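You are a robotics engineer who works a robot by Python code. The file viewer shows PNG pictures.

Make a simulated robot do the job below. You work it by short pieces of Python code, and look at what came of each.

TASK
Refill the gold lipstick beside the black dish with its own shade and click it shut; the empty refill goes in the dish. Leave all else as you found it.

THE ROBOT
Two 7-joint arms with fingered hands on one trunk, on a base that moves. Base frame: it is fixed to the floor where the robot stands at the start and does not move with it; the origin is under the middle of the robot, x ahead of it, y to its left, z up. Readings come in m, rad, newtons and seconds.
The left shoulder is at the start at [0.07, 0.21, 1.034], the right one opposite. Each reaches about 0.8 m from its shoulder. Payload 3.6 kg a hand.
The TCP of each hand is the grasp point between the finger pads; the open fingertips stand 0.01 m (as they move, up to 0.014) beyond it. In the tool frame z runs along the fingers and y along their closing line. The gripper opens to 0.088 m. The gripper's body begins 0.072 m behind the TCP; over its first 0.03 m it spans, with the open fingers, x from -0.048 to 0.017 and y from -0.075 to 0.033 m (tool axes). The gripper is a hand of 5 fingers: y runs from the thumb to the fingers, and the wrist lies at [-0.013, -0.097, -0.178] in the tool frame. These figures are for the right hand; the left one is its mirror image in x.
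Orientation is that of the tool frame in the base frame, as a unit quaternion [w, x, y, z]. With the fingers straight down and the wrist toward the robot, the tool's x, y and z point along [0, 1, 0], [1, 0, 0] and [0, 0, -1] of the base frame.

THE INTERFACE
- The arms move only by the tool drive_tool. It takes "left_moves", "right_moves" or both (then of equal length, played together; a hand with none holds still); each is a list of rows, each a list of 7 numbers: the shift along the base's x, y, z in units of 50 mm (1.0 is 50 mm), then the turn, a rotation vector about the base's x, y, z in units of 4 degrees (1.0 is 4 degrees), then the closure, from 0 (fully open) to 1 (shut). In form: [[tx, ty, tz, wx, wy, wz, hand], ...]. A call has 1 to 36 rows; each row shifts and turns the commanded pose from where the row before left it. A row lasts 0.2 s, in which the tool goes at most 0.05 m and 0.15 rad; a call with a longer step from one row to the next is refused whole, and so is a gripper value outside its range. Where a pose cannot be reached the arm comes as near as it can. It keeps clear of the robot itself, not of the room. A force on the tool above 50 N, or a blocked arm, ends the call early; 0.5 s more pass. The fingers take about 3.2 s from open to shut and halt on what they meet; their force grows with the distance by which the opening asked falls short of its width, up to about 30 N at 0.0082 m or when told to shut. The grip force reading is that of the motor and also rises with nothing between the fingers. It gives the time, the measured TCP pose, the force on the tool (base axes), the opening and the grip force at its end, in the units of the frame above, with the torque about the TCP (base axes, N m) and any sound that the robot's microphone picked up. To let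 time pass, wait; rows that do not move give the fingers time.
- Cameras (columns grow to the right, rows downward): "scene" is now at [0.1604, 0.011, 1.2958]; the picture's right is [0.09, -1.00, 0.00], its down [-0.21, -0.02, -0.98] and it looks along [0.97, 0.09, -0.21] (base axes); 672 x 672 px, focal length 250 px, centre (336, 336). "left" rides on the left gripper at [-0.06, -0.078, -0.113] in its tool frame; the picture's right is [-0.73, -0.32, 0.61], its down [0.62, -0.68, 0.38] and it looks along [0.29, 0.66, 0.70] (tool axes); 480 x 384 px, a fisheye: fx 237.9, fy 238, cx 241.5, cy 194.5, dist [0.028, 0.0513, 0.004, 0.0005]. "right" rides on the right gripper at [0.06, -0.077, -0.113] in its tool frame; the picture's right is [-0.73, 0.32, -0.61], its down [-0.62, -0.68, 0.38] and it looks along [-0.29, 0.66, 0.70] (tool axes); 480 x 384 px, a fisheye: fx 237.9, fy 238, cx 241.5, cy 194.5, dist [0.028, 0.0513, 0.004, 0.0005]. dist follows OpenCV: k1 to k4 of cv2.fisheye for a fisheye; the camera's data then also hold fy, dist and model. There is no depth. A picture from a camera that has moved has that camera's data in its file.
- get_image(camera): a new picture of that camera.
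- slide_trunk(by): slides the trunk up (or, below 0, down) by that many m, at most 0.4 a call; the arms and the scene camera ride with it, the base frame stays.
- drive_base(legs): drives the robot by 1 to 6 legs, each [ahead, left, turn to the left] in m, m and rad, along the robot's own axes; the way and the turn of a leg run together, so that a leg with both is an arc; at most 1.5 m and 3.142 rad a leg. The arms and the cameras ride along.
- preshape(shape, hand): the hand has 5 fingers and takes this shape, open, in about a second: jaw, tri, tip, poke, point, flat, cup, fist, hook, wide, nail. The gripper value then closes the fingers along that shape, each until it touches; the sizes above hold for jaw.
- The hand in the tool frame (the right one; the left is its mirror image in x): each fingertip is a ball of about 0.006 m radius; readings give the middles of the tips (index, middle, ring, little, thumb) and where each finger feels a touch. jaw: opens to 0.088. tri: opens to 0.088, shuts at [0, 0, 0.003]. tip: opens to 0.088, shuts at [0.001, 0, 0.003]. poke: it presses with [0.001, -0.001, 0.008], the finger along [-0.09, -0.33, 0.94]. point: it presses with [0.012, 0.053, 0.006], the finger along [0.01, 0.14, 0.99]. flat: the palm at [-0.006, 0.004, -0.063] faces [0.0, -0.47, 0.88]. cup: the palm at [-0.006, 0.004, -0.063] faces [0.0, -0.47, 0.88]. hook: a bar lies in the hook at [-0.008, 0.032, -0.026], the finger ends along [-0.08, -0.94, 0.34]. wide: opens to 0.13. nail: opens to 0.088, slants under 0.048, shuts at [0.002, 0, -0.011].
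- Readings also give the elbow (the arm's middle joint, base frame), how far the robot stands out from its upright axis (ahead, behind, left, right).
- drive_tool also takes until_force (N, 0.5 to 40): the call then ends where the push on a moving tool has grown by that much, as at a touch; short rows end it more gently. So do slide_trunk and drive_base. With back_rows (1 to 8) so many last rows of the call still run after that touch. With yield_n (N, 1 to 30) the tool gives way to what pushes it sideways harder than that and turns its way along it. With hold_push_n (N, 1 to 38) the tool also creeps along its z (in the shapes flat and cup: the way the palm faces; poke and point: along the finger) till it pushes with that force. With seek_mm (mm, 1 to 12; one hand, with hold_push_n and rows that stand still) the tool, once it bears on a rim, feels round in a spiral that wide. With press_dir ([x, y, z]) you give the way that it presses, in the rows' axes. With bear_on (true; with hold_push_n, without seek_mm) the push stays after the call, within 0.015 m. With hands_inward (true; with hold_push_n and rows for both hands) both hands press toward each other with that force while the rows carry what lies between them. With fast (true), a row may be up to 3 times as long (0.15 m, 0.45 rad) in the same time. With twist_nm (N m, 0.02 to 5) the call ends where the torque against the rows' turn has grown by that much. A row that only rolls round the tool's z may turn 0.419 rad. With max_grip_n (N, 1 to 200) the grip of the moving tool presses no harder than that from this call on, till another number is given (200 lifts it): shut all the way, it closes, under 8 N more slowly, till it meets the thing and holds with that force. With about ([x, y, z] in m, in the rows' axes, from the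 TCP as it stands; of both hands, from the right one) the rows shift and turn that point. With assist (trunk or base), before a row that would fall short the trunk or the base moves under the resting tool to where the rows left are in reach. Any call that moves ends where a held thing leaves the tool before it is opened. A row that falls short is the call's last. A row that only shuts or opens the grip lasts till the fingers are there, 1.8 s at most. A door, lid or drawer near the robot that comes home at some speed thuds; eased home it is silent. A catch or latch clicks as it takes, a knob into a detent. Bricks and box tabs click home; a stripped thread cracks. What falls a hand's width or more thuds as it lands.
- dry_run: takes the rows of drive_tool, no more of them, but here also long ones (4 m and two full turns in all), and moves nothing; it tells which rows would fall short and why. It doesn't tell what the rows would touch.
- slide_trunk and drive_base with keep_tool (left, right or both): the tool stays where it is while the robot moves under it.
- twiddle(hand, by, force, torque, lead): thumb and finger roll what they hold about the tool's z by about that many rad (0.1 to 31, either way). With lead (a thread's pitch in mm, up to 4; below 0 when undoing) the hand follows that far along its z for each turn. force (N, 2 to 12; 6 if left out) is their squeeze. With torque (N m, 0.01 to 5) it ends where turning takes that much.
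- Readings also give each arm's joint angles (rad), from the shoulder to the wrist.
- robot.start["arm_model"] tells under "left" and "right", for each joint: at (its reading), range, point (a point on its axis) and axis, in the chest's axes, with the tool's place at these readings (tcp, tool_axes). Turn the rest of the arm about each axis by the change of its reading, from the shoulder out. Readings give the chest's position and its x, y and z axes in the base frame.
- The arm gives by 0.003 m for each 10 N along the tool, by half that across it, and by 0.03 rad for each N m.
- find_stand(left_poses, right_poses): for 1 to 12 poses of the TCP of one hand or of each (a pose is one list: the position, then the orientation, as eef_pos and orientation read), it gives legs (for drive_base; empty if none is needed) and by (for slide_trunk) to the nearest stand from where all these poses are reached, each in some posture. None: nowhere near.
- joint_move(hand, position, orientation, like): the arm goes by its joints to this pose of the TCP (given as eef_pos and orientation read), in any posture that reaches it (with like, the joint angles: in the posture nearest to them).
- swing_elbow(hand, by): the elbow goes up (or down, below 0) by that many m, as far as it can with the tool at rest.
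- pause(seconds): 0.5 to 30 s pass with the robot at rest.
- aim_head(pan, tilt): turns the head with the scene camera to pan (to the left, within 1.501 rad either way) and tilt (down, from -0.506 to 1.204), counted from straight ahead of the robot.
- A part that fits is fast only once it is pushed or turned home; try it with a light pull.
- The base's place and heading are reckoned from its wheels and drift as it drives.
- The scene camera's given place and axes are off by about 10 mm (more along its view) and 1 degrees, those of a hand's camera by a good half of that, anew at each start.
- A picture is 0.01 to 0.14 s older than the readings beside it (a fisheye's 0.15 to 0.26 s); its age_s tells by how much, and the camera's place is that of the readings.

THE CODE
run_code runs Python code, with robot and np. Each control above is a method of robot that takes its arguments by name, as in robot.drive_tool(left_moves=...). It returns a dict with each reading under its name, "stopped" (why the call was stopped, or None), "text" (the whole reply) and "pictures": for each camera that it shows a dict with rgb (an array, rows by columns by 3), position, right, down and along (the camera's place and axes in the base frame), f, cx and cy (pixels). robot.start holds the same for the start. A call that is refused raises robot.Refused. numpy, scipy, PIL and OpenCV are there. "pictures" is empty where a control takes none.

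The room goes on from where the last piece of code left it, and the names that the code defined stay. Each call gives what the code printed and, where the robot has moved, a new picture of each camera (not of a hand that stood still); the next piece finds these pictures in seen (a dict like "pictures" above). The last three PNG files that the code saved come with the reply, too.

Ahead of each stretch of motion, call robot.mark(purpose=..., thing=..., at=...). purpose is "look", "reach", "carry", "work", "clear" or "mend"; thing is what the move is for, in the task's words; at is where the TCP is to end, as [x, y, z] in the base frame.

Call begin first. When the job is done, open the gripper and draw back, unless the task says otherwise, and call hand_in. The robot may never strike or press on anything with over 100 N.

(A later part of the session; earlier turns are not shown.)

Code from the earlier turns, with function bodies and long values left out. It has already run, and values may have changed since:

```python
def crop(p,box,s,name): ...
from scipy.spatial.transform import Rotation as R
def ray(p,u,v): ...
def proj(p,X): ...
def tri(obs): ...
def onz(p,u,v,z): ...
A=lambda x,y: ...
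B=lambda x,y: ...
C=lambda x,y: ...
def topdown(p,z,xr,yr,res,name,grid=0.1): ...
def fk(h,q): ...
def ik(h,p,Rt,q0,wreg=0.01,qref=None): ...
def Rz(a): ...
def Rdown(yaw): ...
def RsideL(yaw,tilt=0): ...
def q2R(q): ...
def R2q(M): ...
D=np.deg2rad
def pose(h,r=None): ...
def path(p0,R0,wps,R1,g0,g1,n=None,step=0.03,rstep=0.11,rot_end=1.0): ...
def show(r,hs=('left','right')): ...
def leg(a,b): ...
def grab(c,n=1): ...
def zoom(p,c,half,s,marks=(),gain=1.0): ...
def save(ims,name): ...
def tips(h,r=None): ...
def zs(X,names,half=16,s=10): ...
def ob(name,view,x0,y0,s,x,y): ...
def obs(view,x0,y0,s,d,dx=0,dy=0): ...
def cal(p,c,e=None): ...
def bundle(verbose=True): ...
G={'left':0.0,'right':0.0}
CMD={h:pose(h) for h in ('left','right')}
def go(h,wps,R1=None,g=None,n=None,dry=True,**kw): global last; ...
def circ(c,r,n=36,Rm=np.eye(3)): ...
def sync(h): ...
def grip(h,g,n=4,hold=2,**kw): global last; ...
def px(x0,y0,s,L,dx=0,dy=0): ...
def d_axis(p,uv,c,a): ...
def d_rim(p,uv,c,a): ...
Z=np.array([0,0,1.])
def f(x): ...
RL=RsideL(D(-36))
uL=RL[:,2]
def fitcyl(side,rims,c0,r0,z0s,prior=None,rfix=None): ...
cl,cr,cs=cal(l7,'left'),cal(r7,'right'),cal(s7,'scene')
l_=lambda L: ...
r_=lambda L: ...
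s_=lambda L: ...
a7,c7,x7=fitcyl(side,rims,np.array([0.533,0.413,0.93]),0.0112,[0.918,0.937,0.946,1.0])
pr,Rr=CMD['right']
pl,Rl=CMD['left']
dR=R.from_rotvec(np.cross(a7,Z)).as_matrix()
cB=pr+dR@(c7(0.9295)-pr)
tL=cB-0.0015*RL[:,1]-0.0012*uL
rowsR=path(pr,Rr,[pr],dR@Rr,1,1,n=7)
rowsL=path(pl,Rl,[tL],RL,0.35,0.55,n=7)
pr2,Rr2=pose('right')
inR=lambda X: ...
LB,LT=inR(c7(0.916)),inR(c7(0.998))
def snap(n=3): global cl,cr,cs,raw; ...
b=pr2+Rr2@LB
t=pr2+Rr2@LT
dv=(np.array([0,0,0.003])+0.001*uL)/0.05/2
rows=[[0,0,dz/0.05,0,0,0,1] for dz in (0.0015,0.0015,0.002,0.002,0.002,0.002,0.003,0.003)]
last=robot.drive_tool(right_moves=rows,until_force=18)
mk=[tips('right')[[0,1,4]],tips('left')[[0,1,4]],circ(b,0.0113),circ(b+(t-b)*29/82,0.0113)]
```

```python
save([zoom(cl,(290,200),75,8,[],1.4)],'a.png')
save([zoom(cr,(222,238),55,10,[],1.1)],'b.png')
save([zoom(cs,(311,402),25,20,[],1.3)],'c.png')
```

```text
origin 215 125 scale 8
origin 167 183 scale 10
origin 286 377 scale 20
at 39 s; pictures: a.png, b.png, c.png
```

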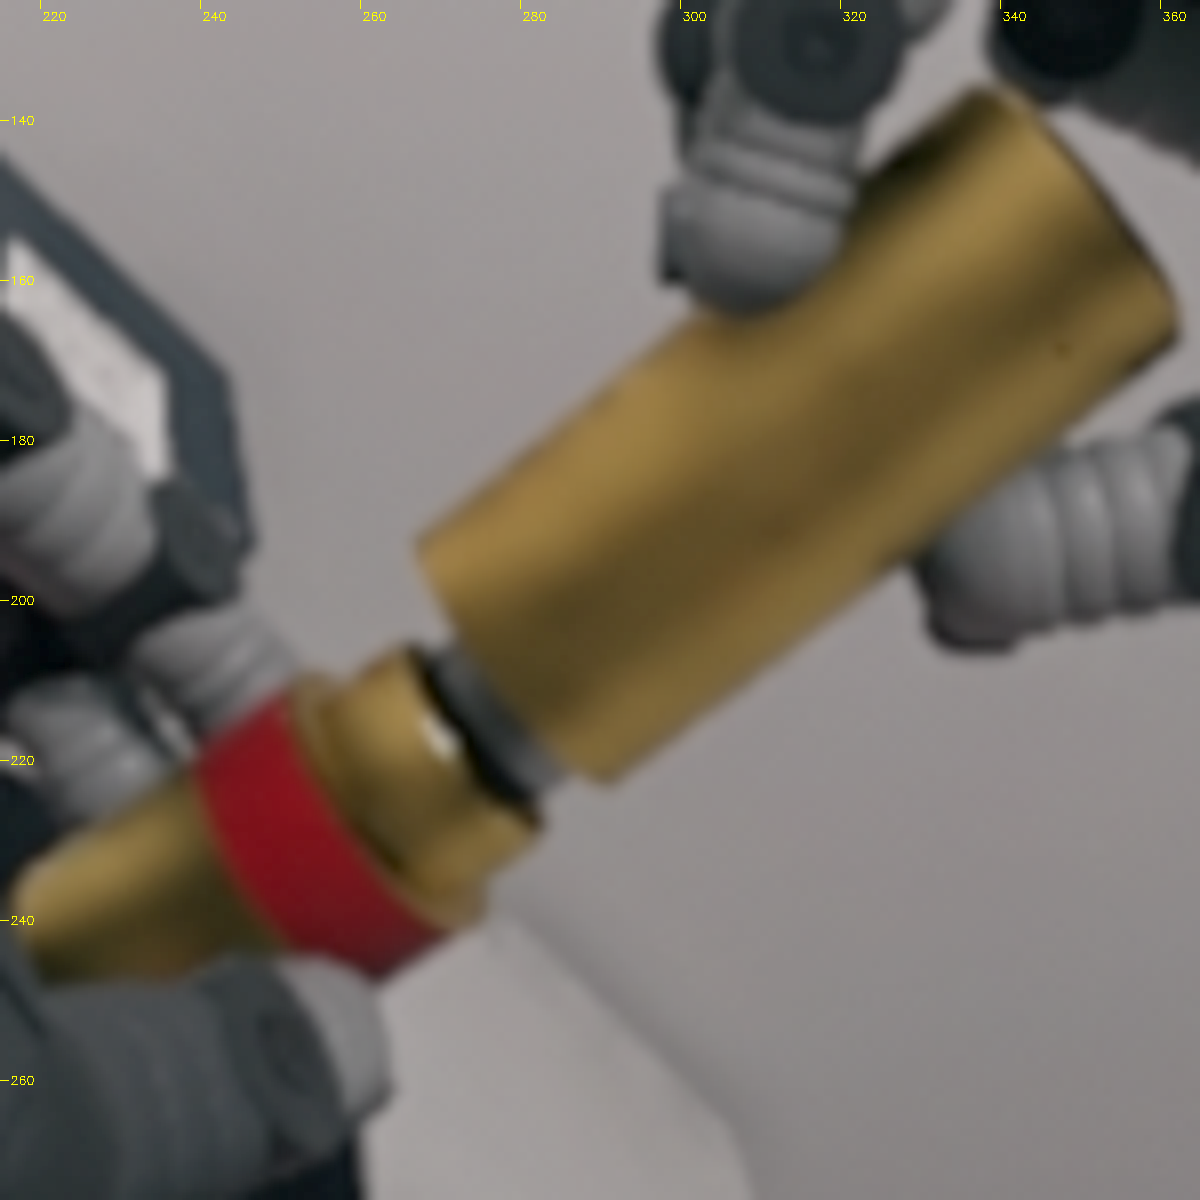

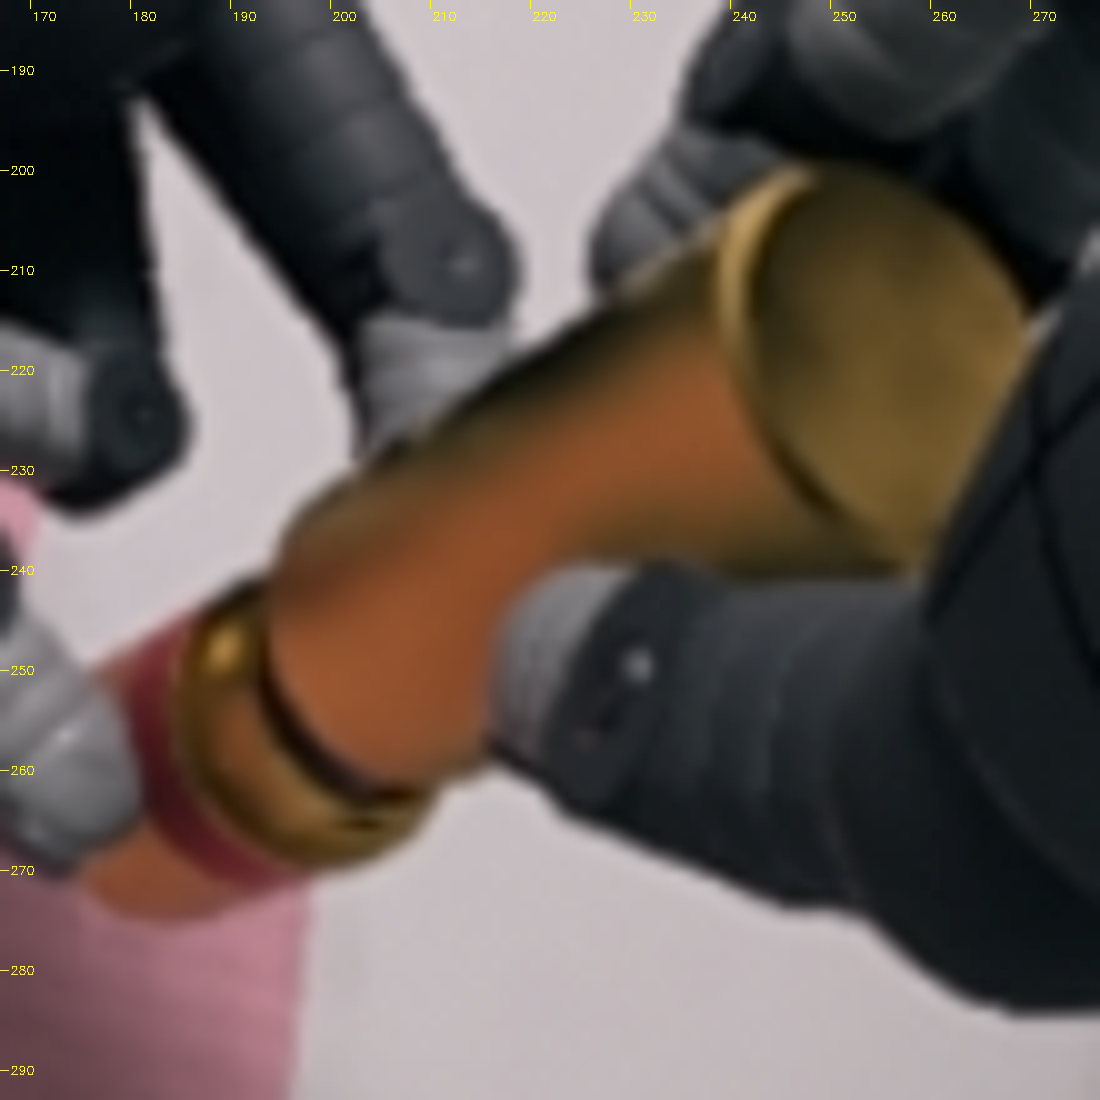

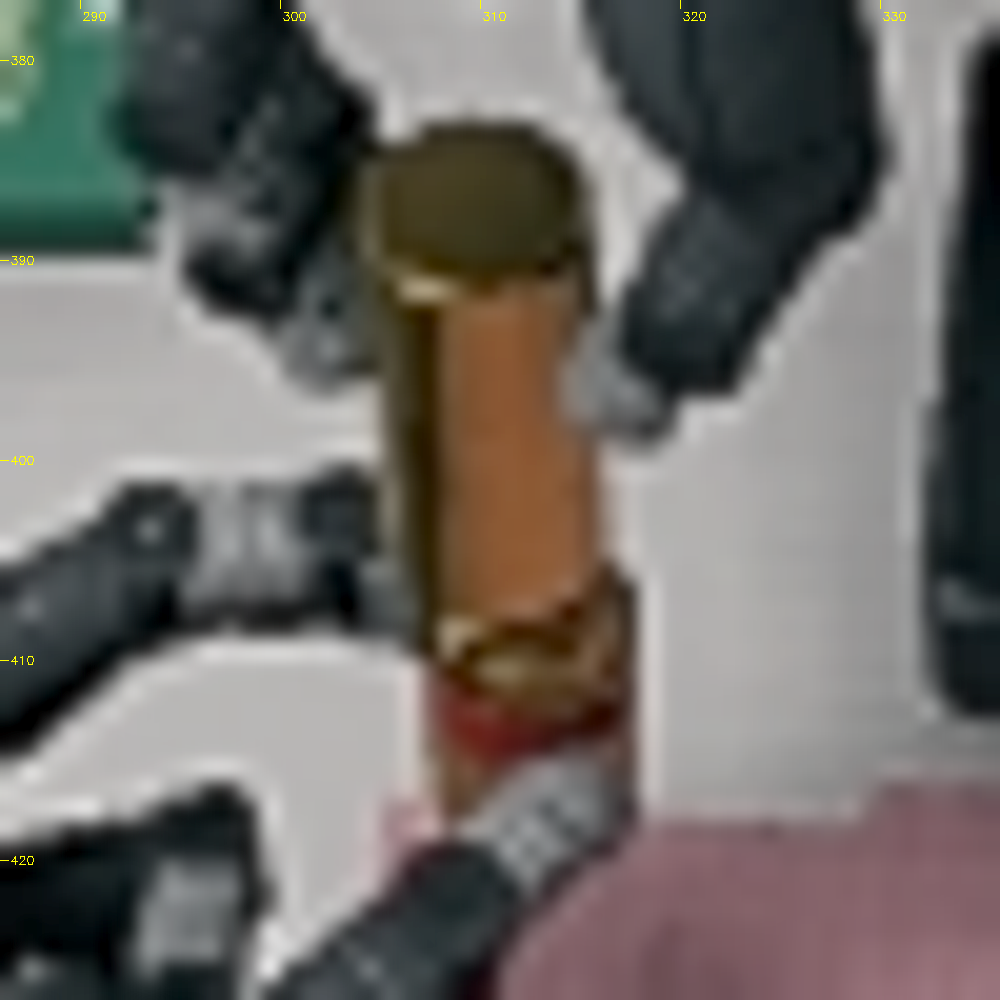

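```python
l_=lambda L:[(cl,u) for u in px(215,125,8,L)]; r_=lambda L:[(cr,u) for u in px(167,183,10,L)]; s_=lambda L:[(cs,u) for u in px(286,377,20,L)]
side=l_([(430,532),(680,324),(900,142),(625,776),(880,580),(1150,364)])+r_([(340,481),(560,326),(720,208),(470,775)])+s_([(388,460),(605,500),(594,250)])
rims=[r_([(268,620),(300,722),(370,785)])+l_([(480,660)])]
fitcyl(side,rims,np.array([0.533,0.414,0.97]),0.0113,[0.967])
print('cap bottom',tri([(cl,215+511/8,125+667/8),(cr,167+410/10,183+630/10)]))
print('cap top',tri([(cl,215+1080/8,125+205/8),(cr,167+885/10,183+365/10)]))
side=l_([(60,850),(195,762),(290,689),(385,984),(470,925)])+r_([(110,656),(190,607),(220,913),(340,869)])+s_([(422,680),(437,790),(638,650),(640,780)])
fitcyl(side,[l_([(330,820),(390,897)])+r_([(172,730),(215,828)]),l_([(240,890),(212,830)])+r_([(140,760),(190,868)])],np.array([0.533,0.414,0.945]),0.0113,[0.946,0.937])
```

```text
centre [0.5333 0.414  0.97  ] axis [-0.0163 -0.0071  0.9998] tilt deg [-0.9 -0.4] r 0.0116 z [0.9637] res mm [ 0.3  0.3  0.1 -0.6 -0.5 -0.2  0.2  0.3  0.6 -0.9 -1.5  0.4  0.9 -0.   0.3  0.5 -0.4 -0.  -0. ]
cap bottom (array([0.5332, 0.4145, 0.9629]), [0.0, 0.0])
cap top (array([0.5325, 0.4137, 1.0153]), [0.0003, 0.0003])
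centre [0.5348 0.4123 0.945 ] axis [-0.018  -0.0183  0.9997] tilt deg [-1. -1.] r 0.0116 z [0.9478 0.9396] res mm [ 1.1 -0.  -0.2 -0.4 -0.4  0.8  0.5 -0.7 -0.4 -0.5 -1.1  0.8  0.4 -0.3  0.   0.   0.5  0.2 -0.1 -0.8  0.5 -0.  -0. ]
at 39 s; pictures: none, as the robot has not moved
```

```python
PARK=np.array([0.672,0.235,0.8002]); print(proj(cs,PARK))
sync('right'); p0,R0=CMD['right']
robot.mark(purpose="carry",thing="gold lipstick's cap, to the table",at=list(PARK+[0,-0.003,0.0345]))
if go('right',[p0+[0,0,0.02],p0+[0,0,0.04],[0.58,0.35,1.03],PARK+[-0.01,0.01,0.12],PARK+[0,-0.003,0.044]],n=20):
    if last['stopped'] is None:
        last=robot.drive_tool(right_moves=[[0,0,-0.0015/0.05,0,0,0,1]]*10,until_force=2.5); show(last,('right',))
snap()
save([zoom(cl,(265,215),60,6,[tips('left')[[0,1,4]]],1.4),zoom(cr,(222,238),60,6,[],1.1)],'a.png')
```

```text
[399.1197 428.8958]
stopped None t 43.0
right [0.6723, 0.2308, 0.8438] [-0.003, -0.039, 0.999, 0.028] F [0.1, -0.7, -0.5] T [0.02, 0.0, -0.03] w 0.0193 gf 20.1 q [1.587, 1.522, -2.091, 1.915, 1.901, -0.482, -0.742]
   tips [[0.0072, 0.0165, 0.003], [-0.0066, 0.0151, 0.0029], [-0.0215, -0.0047, -0.0549], [-0.0308, -0.0041, -0.0595], [0.0014, -0.0124, 0.001]]
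   left_touch : [[-0.0066, 0.0134, 0.0048], [0.0039, 0.0122, 0.0023], None, None, [-0.0023, -0.011, 0.0025]]
   right_touch : [[0.0054, 0.0145, 0.0036], [-0.0065, 0.0129, 0.0018], None, None, [0.0007, -0.0091, 0.0023]]
   right joints allow a turn about the tool's z of : [0.0, -2.618]
   err [ 0.0003 -0.0012 -0.0004] [ 0.0002 -0.006   0.0018]
stopped stopped in row 9 (right hand): the force on the tool changed by as much as was asked; the commanded pose now lies on the row's line, as far along as the tool got t 45.4
right [0.671, 0.2316, 0.8355] [-0.003, -0.038, 0.999, 0.028] F [-0.4, -0.4, 1.3] T [0.0, -0.04, 0.0] w 0.0193 gf 20.1 q [1.56, 1.504, -2.098, 1.899, 1.916, -0.45, -0.764]
   tips [[0.0072, 0.0165, 0.003], [-0.0073, 0.0164, 0.0026], [-0.0215, -0.0047, -0.0549], [-0.0308, -0.0041, -0.0595], [-0.0003, -0.0119, 0.0006]]
   left_touch : [[-0.0085, 0.0123, 0.0033], [0.0061, 0.0135, 0.0023], None, None, [-0.0006, -0.011, 0.0017]]
   right_touch : [[0.0045, 0.014, 0.0031], [-0.0059, 0.0132, 0.0023], None, None, [-0.0002, -0.0086, 0.0009]]
   right joints allow a turn about the tool's z of : [0.0, -2.618]
   stopped in row 9 (right hand) : the force on the tool changed by as much as was asked; the commanded pose now lies on the row's line, as far along as the tool got
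origin 205 155 scale 6
origin 162 178 scale 6
at 45 s; pictures: scene, right, a.png
```

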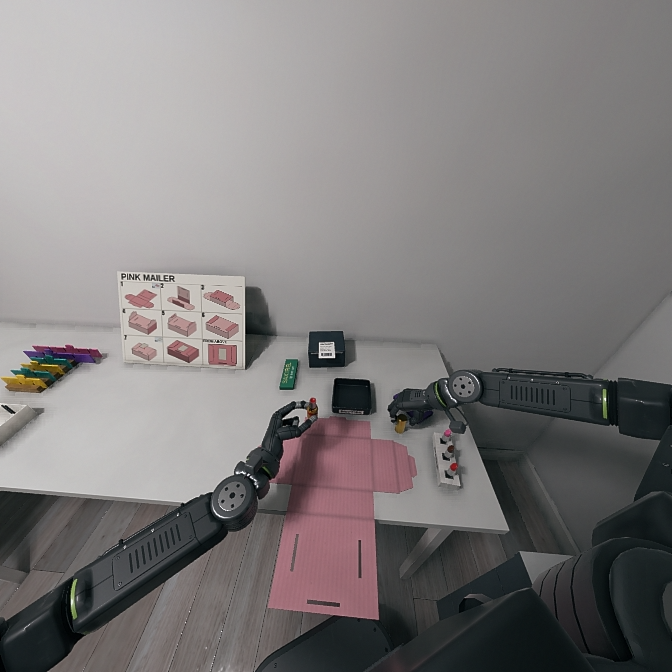

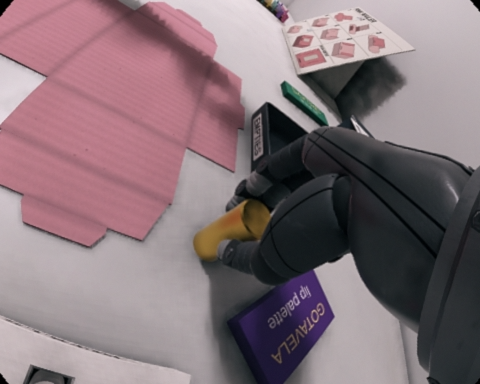

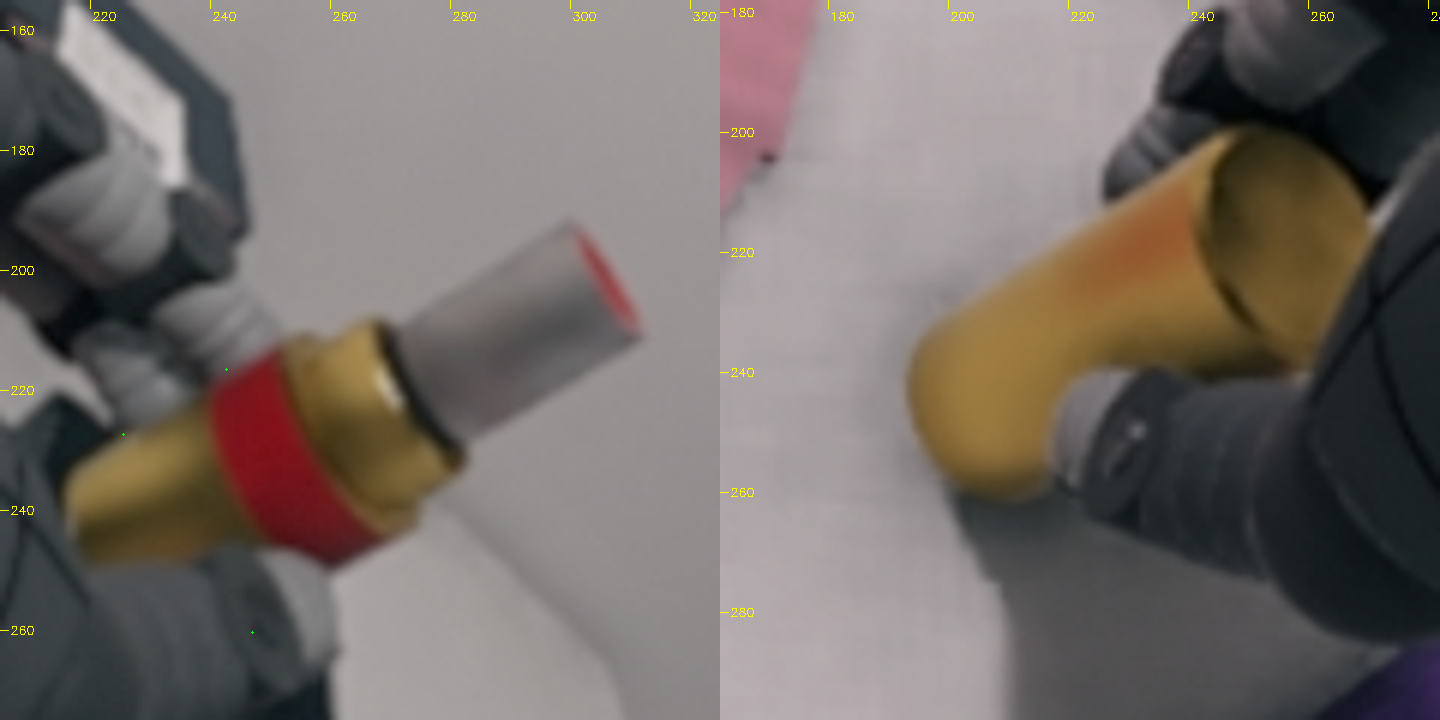

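```python
CAPSET=pose('right'); CAPimg=raw['right']
robot.mark(purpose="clear",thing="gold lipstick's cap",at=list(CAPSET[0]))
last=robot.drive_tool(right_moves=[[0]*6+[g] for g in (0.8,0.76,0.72,0.66,0.58,0.55)]); G['right']=0.55; show(last,('right',))
snap(4); CAPstand=dict(raw)
save([zoom(cl,(270,218),55,10,[],1.4)],'a.png')
save([zoom(cr,(228,232),50,10,[],1.1)],'b.png')
save([zoom(cs,(311,408),20,24,[],1.3)],'c.png')
```

```text
stopped stopped in row 4 (left hand): the held thing left the tool; the commanded pose is now the measured one t 46.8
right [0.6713, 0.2312, 0.8353] [-0.003, -0.038, 0.999, 0.028] F [0.0, -0.1, -0.6] T [0.0, 0.01, -0.01] w 0.0298 gf 0.0 q [1.559, 1.506, -2.098, 1.899, 1.918, -0.45, -0.768]
   tips [[0.0073, 0.0222, 0.0028], [-0.0066, 0.0195, 0.0028], [-0.0215, -0.0047, -0.0549], [-0.0318, -0.005, -0.0592], [-0.0007, -0.0197, 0.0026]]
   left_mean force : [0.03, -0.1, 0.13]
   right_mean force : [-0.19, 0.03, 0.74]
   right joints allow a turn about the tool's z of : [0.0, -2.793]
   heard : thud
   stopped in row 4 (left hand) : the held thing left the tool; the commanded pose is now the measured one
origin 215 163 scale 10
origin 178 182 scale 10
origin 291 388 scale 24
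at 47 s; pictures: scene, right, left, a.png, b.png, c.png
```

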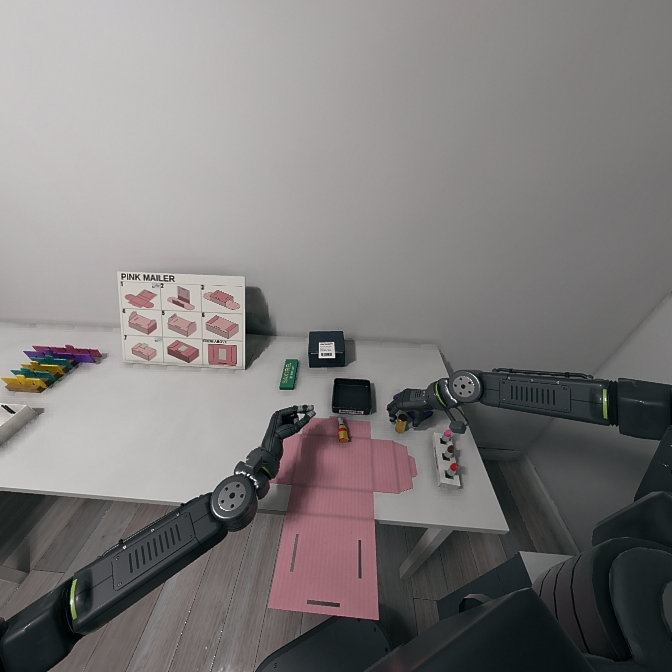

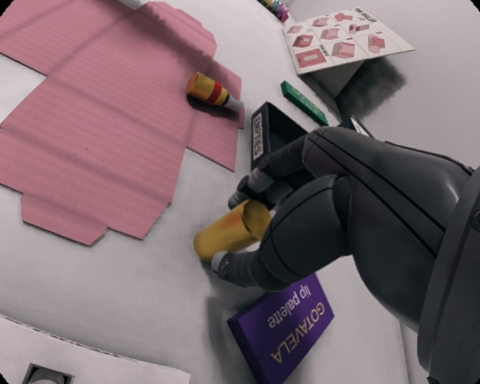

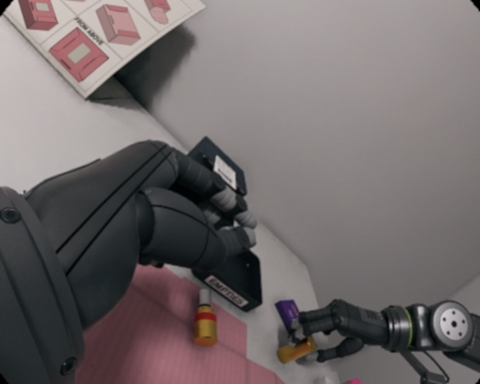

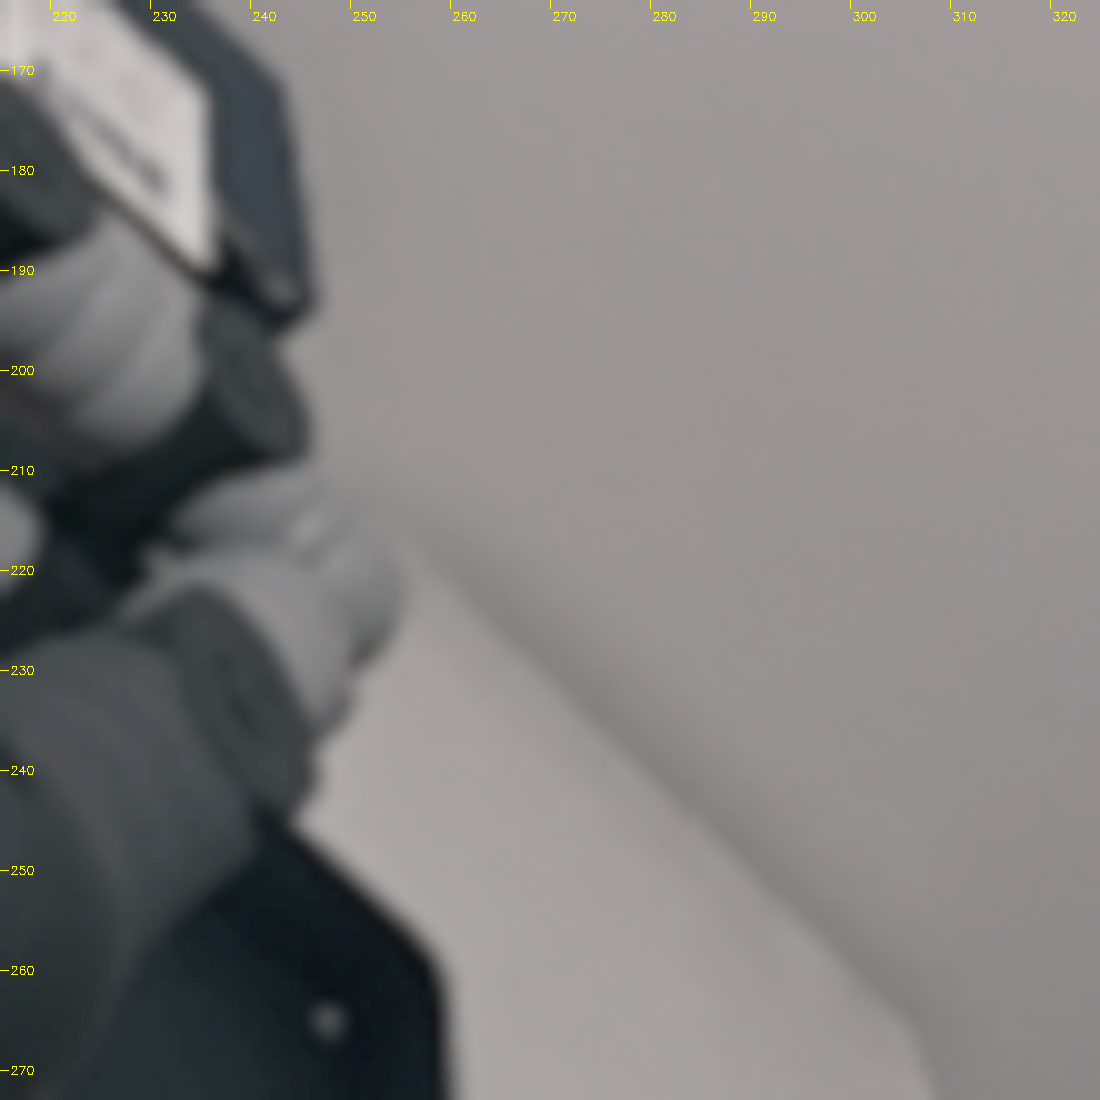

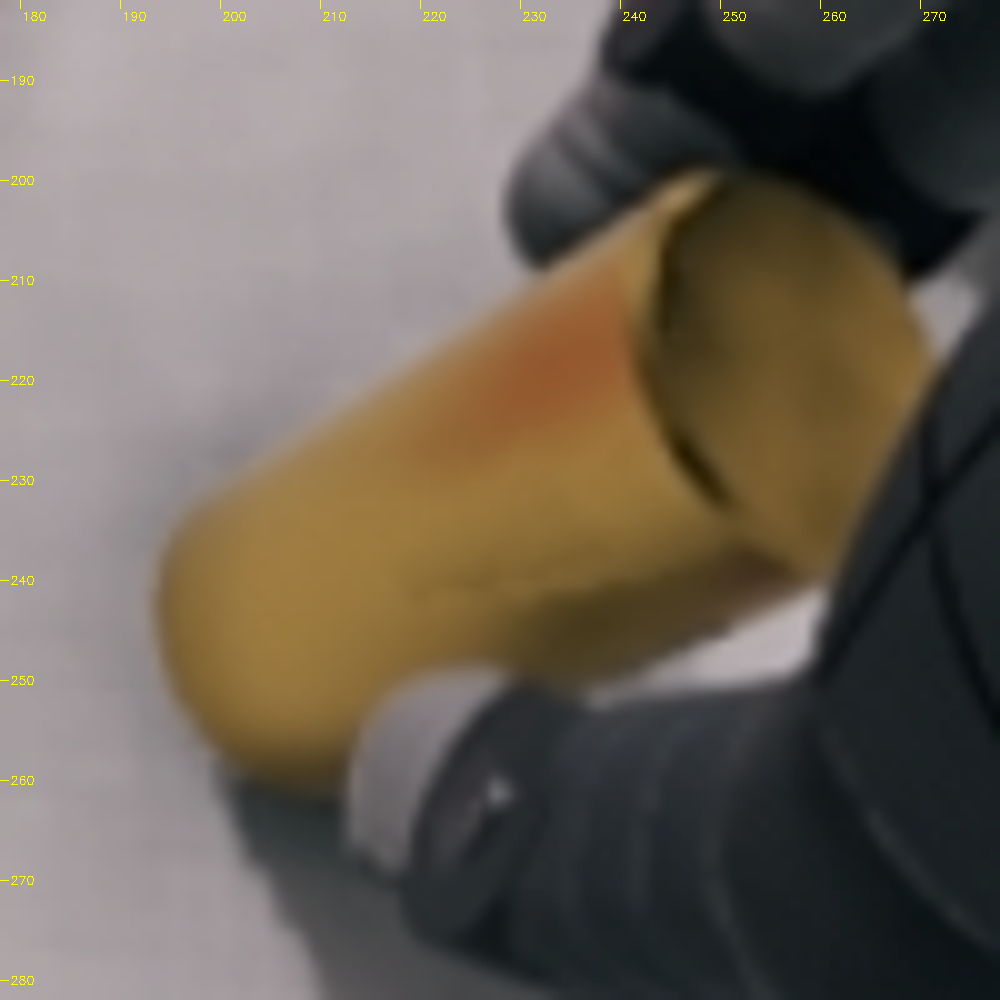

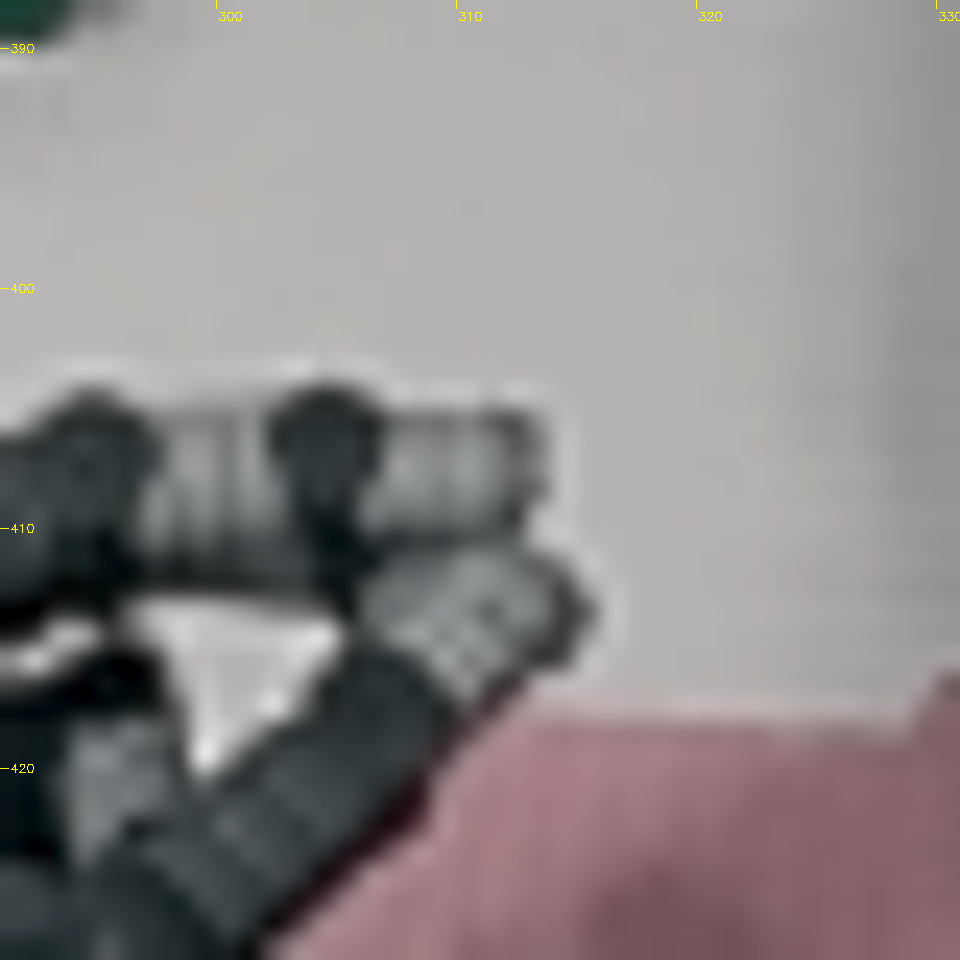

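```python
G['right']=0.66
show(last,('left',))
X=onz(cs,343,431,0.812); print(X)
save([zoom(cs,proj(cs,X),25,10,[],1.2),zoom(cl,proj(cl,X),50,5,[],1.4),zoom(cr,proj(cr,X),50,5,[],1.2)],'a.png')
save([zoom(cl,proj(cl,X),38,10,[],1.4),zoom(cr,proj(cr,X),38,10,[],1.2)],'b.png')
topdown(cs,0.801,(0.25,1.1),(-0.05,0.8),0.001,'c.png')
```

```text
stopped stopped in row 4 (left hand): the held thing left the tool; the commanded pose is now the measured one t 46.8
left [0.5315, 0.4145, 0.9305] [0.672, 0.219, 0.673, -0.218] F [0.0, -0.2, -0.2] T [0.02, 0.0, 0.0] w 0.0025 gf 0.1 q [0.709, 0.468, -1.403, 1.831, 2.25, 0.482, 0.105]
   tips [[-0.0058, 0.0096, 0.0037], [0.0064, 0.0003, 0.0001], [0.0216, -0.0055, -0.0514], [0.0306, -0.0061, -0.0565], [-0.0032, 0.0012, -0.001]]
   left_mean force : [0.03, -0.1, 0.13]
   right_mean force : [-0.19, 0.03, 0.74]
   right joints allow a turn about the tool's z of : [0.0, -2.793]
   heard : thud
   stopped in row 4 (left hand) : the held thing left the tool; the commanded pose is now the measured one
[0.5926 0.3612 0.812 ]
origin 318 406 scale 10
origin 157 273 scale 5
origin 162 46 scale 5
origin 169 285 scale 10
origin 174 58 scale 10
at 47 s; pictures: a.png, b.png, c.png
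```

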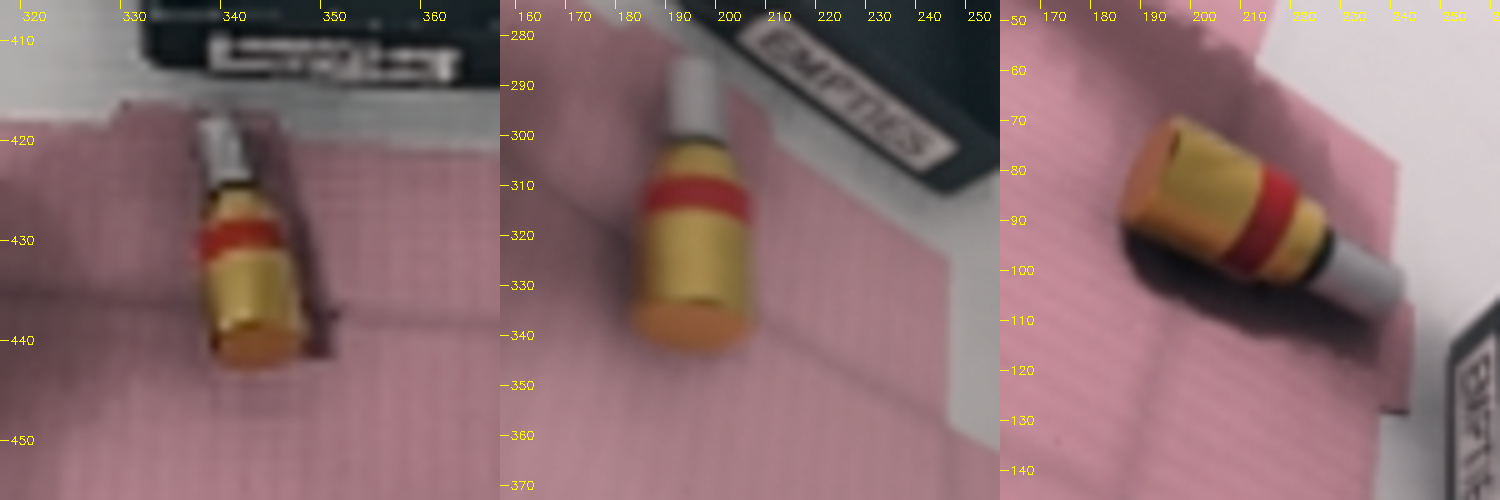

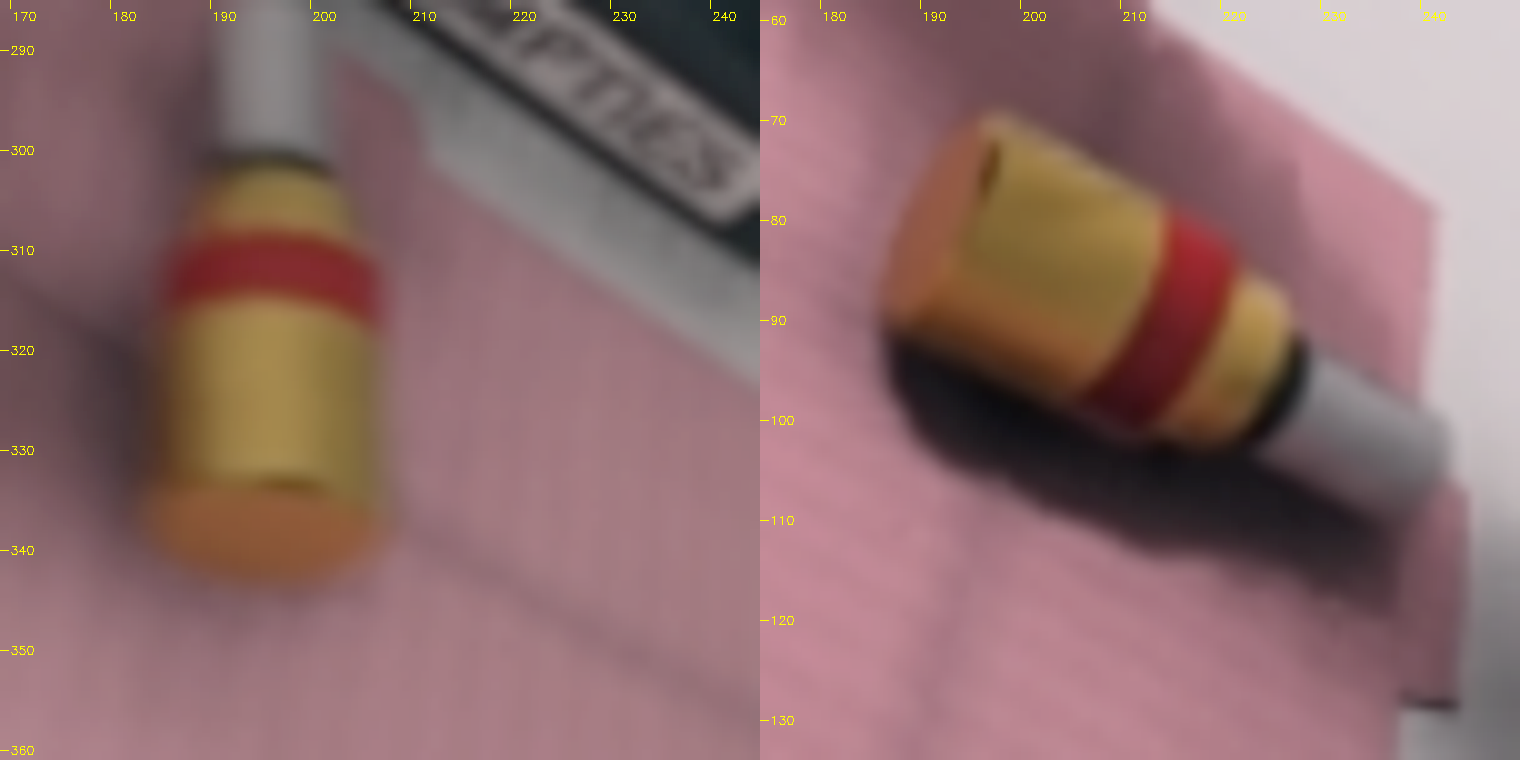

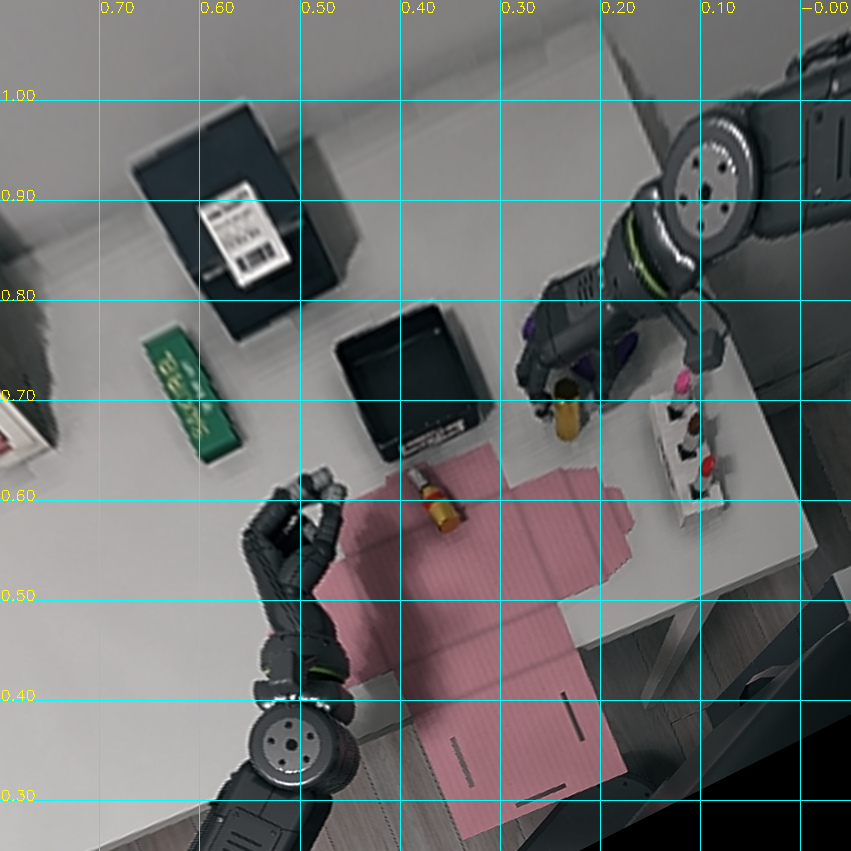

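```python
import time
for i in range(3):
    x=robot.get_image(camera='left'); im=np.array(x['pictures']['left']['rgb'],float)[270:360,160:260]
    m=(im[...,0]>2.2*im[...,1])&(im[...,0]>70); yy,xx=np.nonzero(m); print(x.get('time'),xx.mean()+160,yy.mean()+270); time.sleep(0.5)
snap(3)
save([zoom(cs,proj(cs,X),25,10,[],1.2),zoom(cl,proj(cl,X),50,5,[],1.4),zoom(cr,proj(cr,X),50,5,[],1.2)],'a.png')
save([zoom(cl,(205,316),38,10,[],1.4),zoom(cr,proj(cr,X),38,10,[],1.2)],'b.png')
```

```text
None 206.29268292682926 316.0975609756098
None 206.51666666666665 316.10833333333335
None 206.73504273504273 316.05128205128204
origin 318 406 scale 10
origin 157 273 scale 5
origin 162 46 scale 5
origin 167 278 scale 10
origin 174 58 scale 10
at 48 s; pictures: a.png, b.png
```

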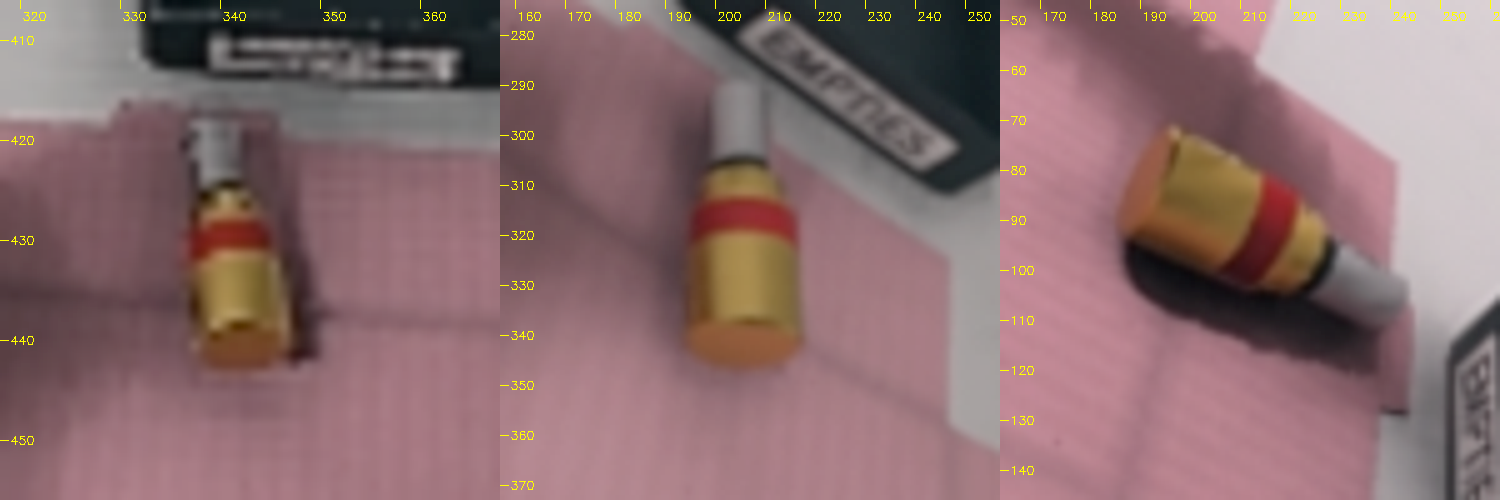

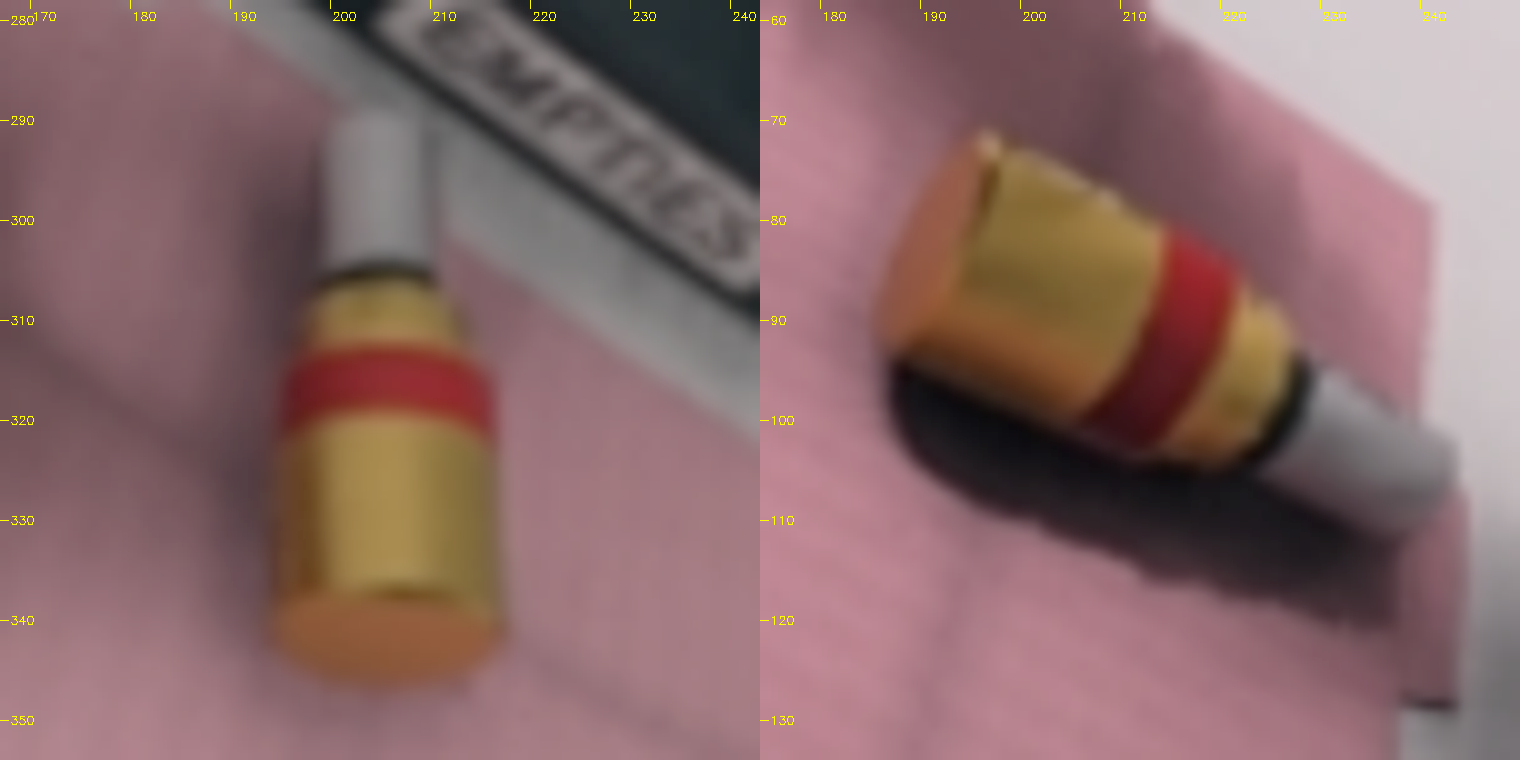

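```python
for i in range(6):
    x=robot.get_image(camera='left'); im=np.array(x['pictures']['left']['rgb'],float)[270:360,160:260]
    m=(im[...,0]>2.2*im[...,1])&(im[...,0]>70); yy,xx=np.nonzero(m); print(x['text'][:40],xx.mean()+160,yy.mean()+270); time.sleep(0.7)
CH=np.array(last['chest position']); CA=np.array(last['chest axes']).T
def Rzy(z,y):
    z=np.array(z,float); z/=np.linalg.norm(z); y=np.array(y,float); y=y-z*(y@z); y/=np.linalg.norm(y); return np.stack([np.cross(y,z),y,z],1)
def dirv(az,el): return np.array([np.cos(D(az))*np.cos(D(el)),np.sin(D(az))*np.cos(D(el)),np.sin(D(el))])
def ikb(h,p,Rm,seed,pr=True,tag=''):
    q,e,er,el=ik(h,CA.T@(np.array(p)-CH),CA.T@Rm,np.array(seed,float))
    w=CH+CA@fk(h,q)[2][5]
    if pr: print(tag,q.round(2),'err',round(e,4),round(er,3),'elbow',(CH+CA@el).round(2),'wrist',w.round(2))
    return q
qL=last['left_joint angles']; qR=last['right_joint angles']
gp=np.array([0.579,0.354,0.814]); az=33
for th in (50,60):
    for sd in (qL,[0.9,0.1,-1.4,1.0,1.5,1.0,1.5],[0.9,0.1,-1.4,1.0,-1,-1.0,2.5],[0.9,0.1,-1.4,1.0,2.5,-1.0,-1]):
        ikb('left',gp,Rzy(dirv(az,-th),dirv(az+90,0)),sd,tag='nat%d'%th)
    for sd in ([0.9,0.4,-1.4,1.5,0,0,0],[0.9,0.4,-1.4,1.5,2,0.4,-2]):
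        ikb('left',gp,Rzy(dirv(az,-th),dirv(az-90,0)),sd,tag='flip%d'%th)
```

```text
taken 206.29268292682926 316.1219512195122
taken 205.92857142857144 316.1031746031746
taken 206.3951612903226 316.0483870967742
taken 206.65 316.0833333333333
taken 205.3181818181818 316.17424242424244
taken 206.3306451612903 316.06451612903226
nat50 [ 0.18 -0.4  -0.97  1.28  2.17  1.41 -0.71] err 0.0275 0.271 elbow [0.17 0.29 0.9 ] wrist [0.46 0.24 0.92]
nat50 [ 0.18 -0.4  -0.97  1.28  2.17  1.41 -0.71] err 0.0275 0.271 elbow [0.17 0.29 0.9 ] wrist [0.46 0.24 0.92]
nat50 [ 0.19 -0.4  -0.97  1.28 -0.97 -1.41  2.43] err 0.0275 0.271 elbow [0.17 0.29 0.9 ] wrist [0.46 0.24 0.92]
nat50 [ 0.18 -0.4  -0.97  1.28  2.17  1.41 -0.71] err 0.0275 0.271 elbow [0.17 0.29 0.9 ] wrist [0.46 0.24 0.92]
flip50 [ 0.94  0.1  -1.53  1.54  0.56 -0.67 -0.45] err 0.0 0.0 elbow [0.18 0.52 0.99] wrist [0.44 0.38 0.96]
flip50 [ 1.74 -0.31 -2.52  1.54  2.86  0.44 -1.57] err 0.0 0.0 elbow [0.29 0.47 1.19] wrist [0.44 0.38 0.96]
nat60 [ 0.19 -0.4  -0.92  1.31  2.25  1.41 -0.85] err 0.0344 0.351 elbow [0.17 0.29 0.9 ] wrist [0.46 0.25 0.93]
nat60 [ 0.19 -0.4  -0.92  1.31  2.25  1.41 -0.85] err 0.0344 0.351 elbow [0.17 0.29 0.9 ] wrist [0.46 0.25 0.93]
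nat60 [ 0.19 -0.4  -0.92  1.31 -0.89 -1.41  2.29] err 0.0344 0.351 elbow [0.17 0.29 0.9 ] wrist [0.46 0.25 0.93]
nat60 [ 0.19 -0.4  -0.92  1.31  2.25  1.41 -0.85] err 0.0344 0.351 elbow [0.17 0.29 0.9 ] wrist [0.46 0.25 0.93]
flip60 [ 1.03  0.06 -1.55  1.46  0.87 -0.7  -0.54] err 0.0 0.0 elbow [0.2  0.52 1.01] wrist [0.46 0.39 0.97]
flip60 [ 1.8  -0.36 -2.57  1.46  2.55  0.24 -1.07] err 0.0 0.0 elbow [0.3  0.46 1.21] wrist [0.46 0.39 0.97]
at 48 s; pictures: none, as the robot has not moved
```

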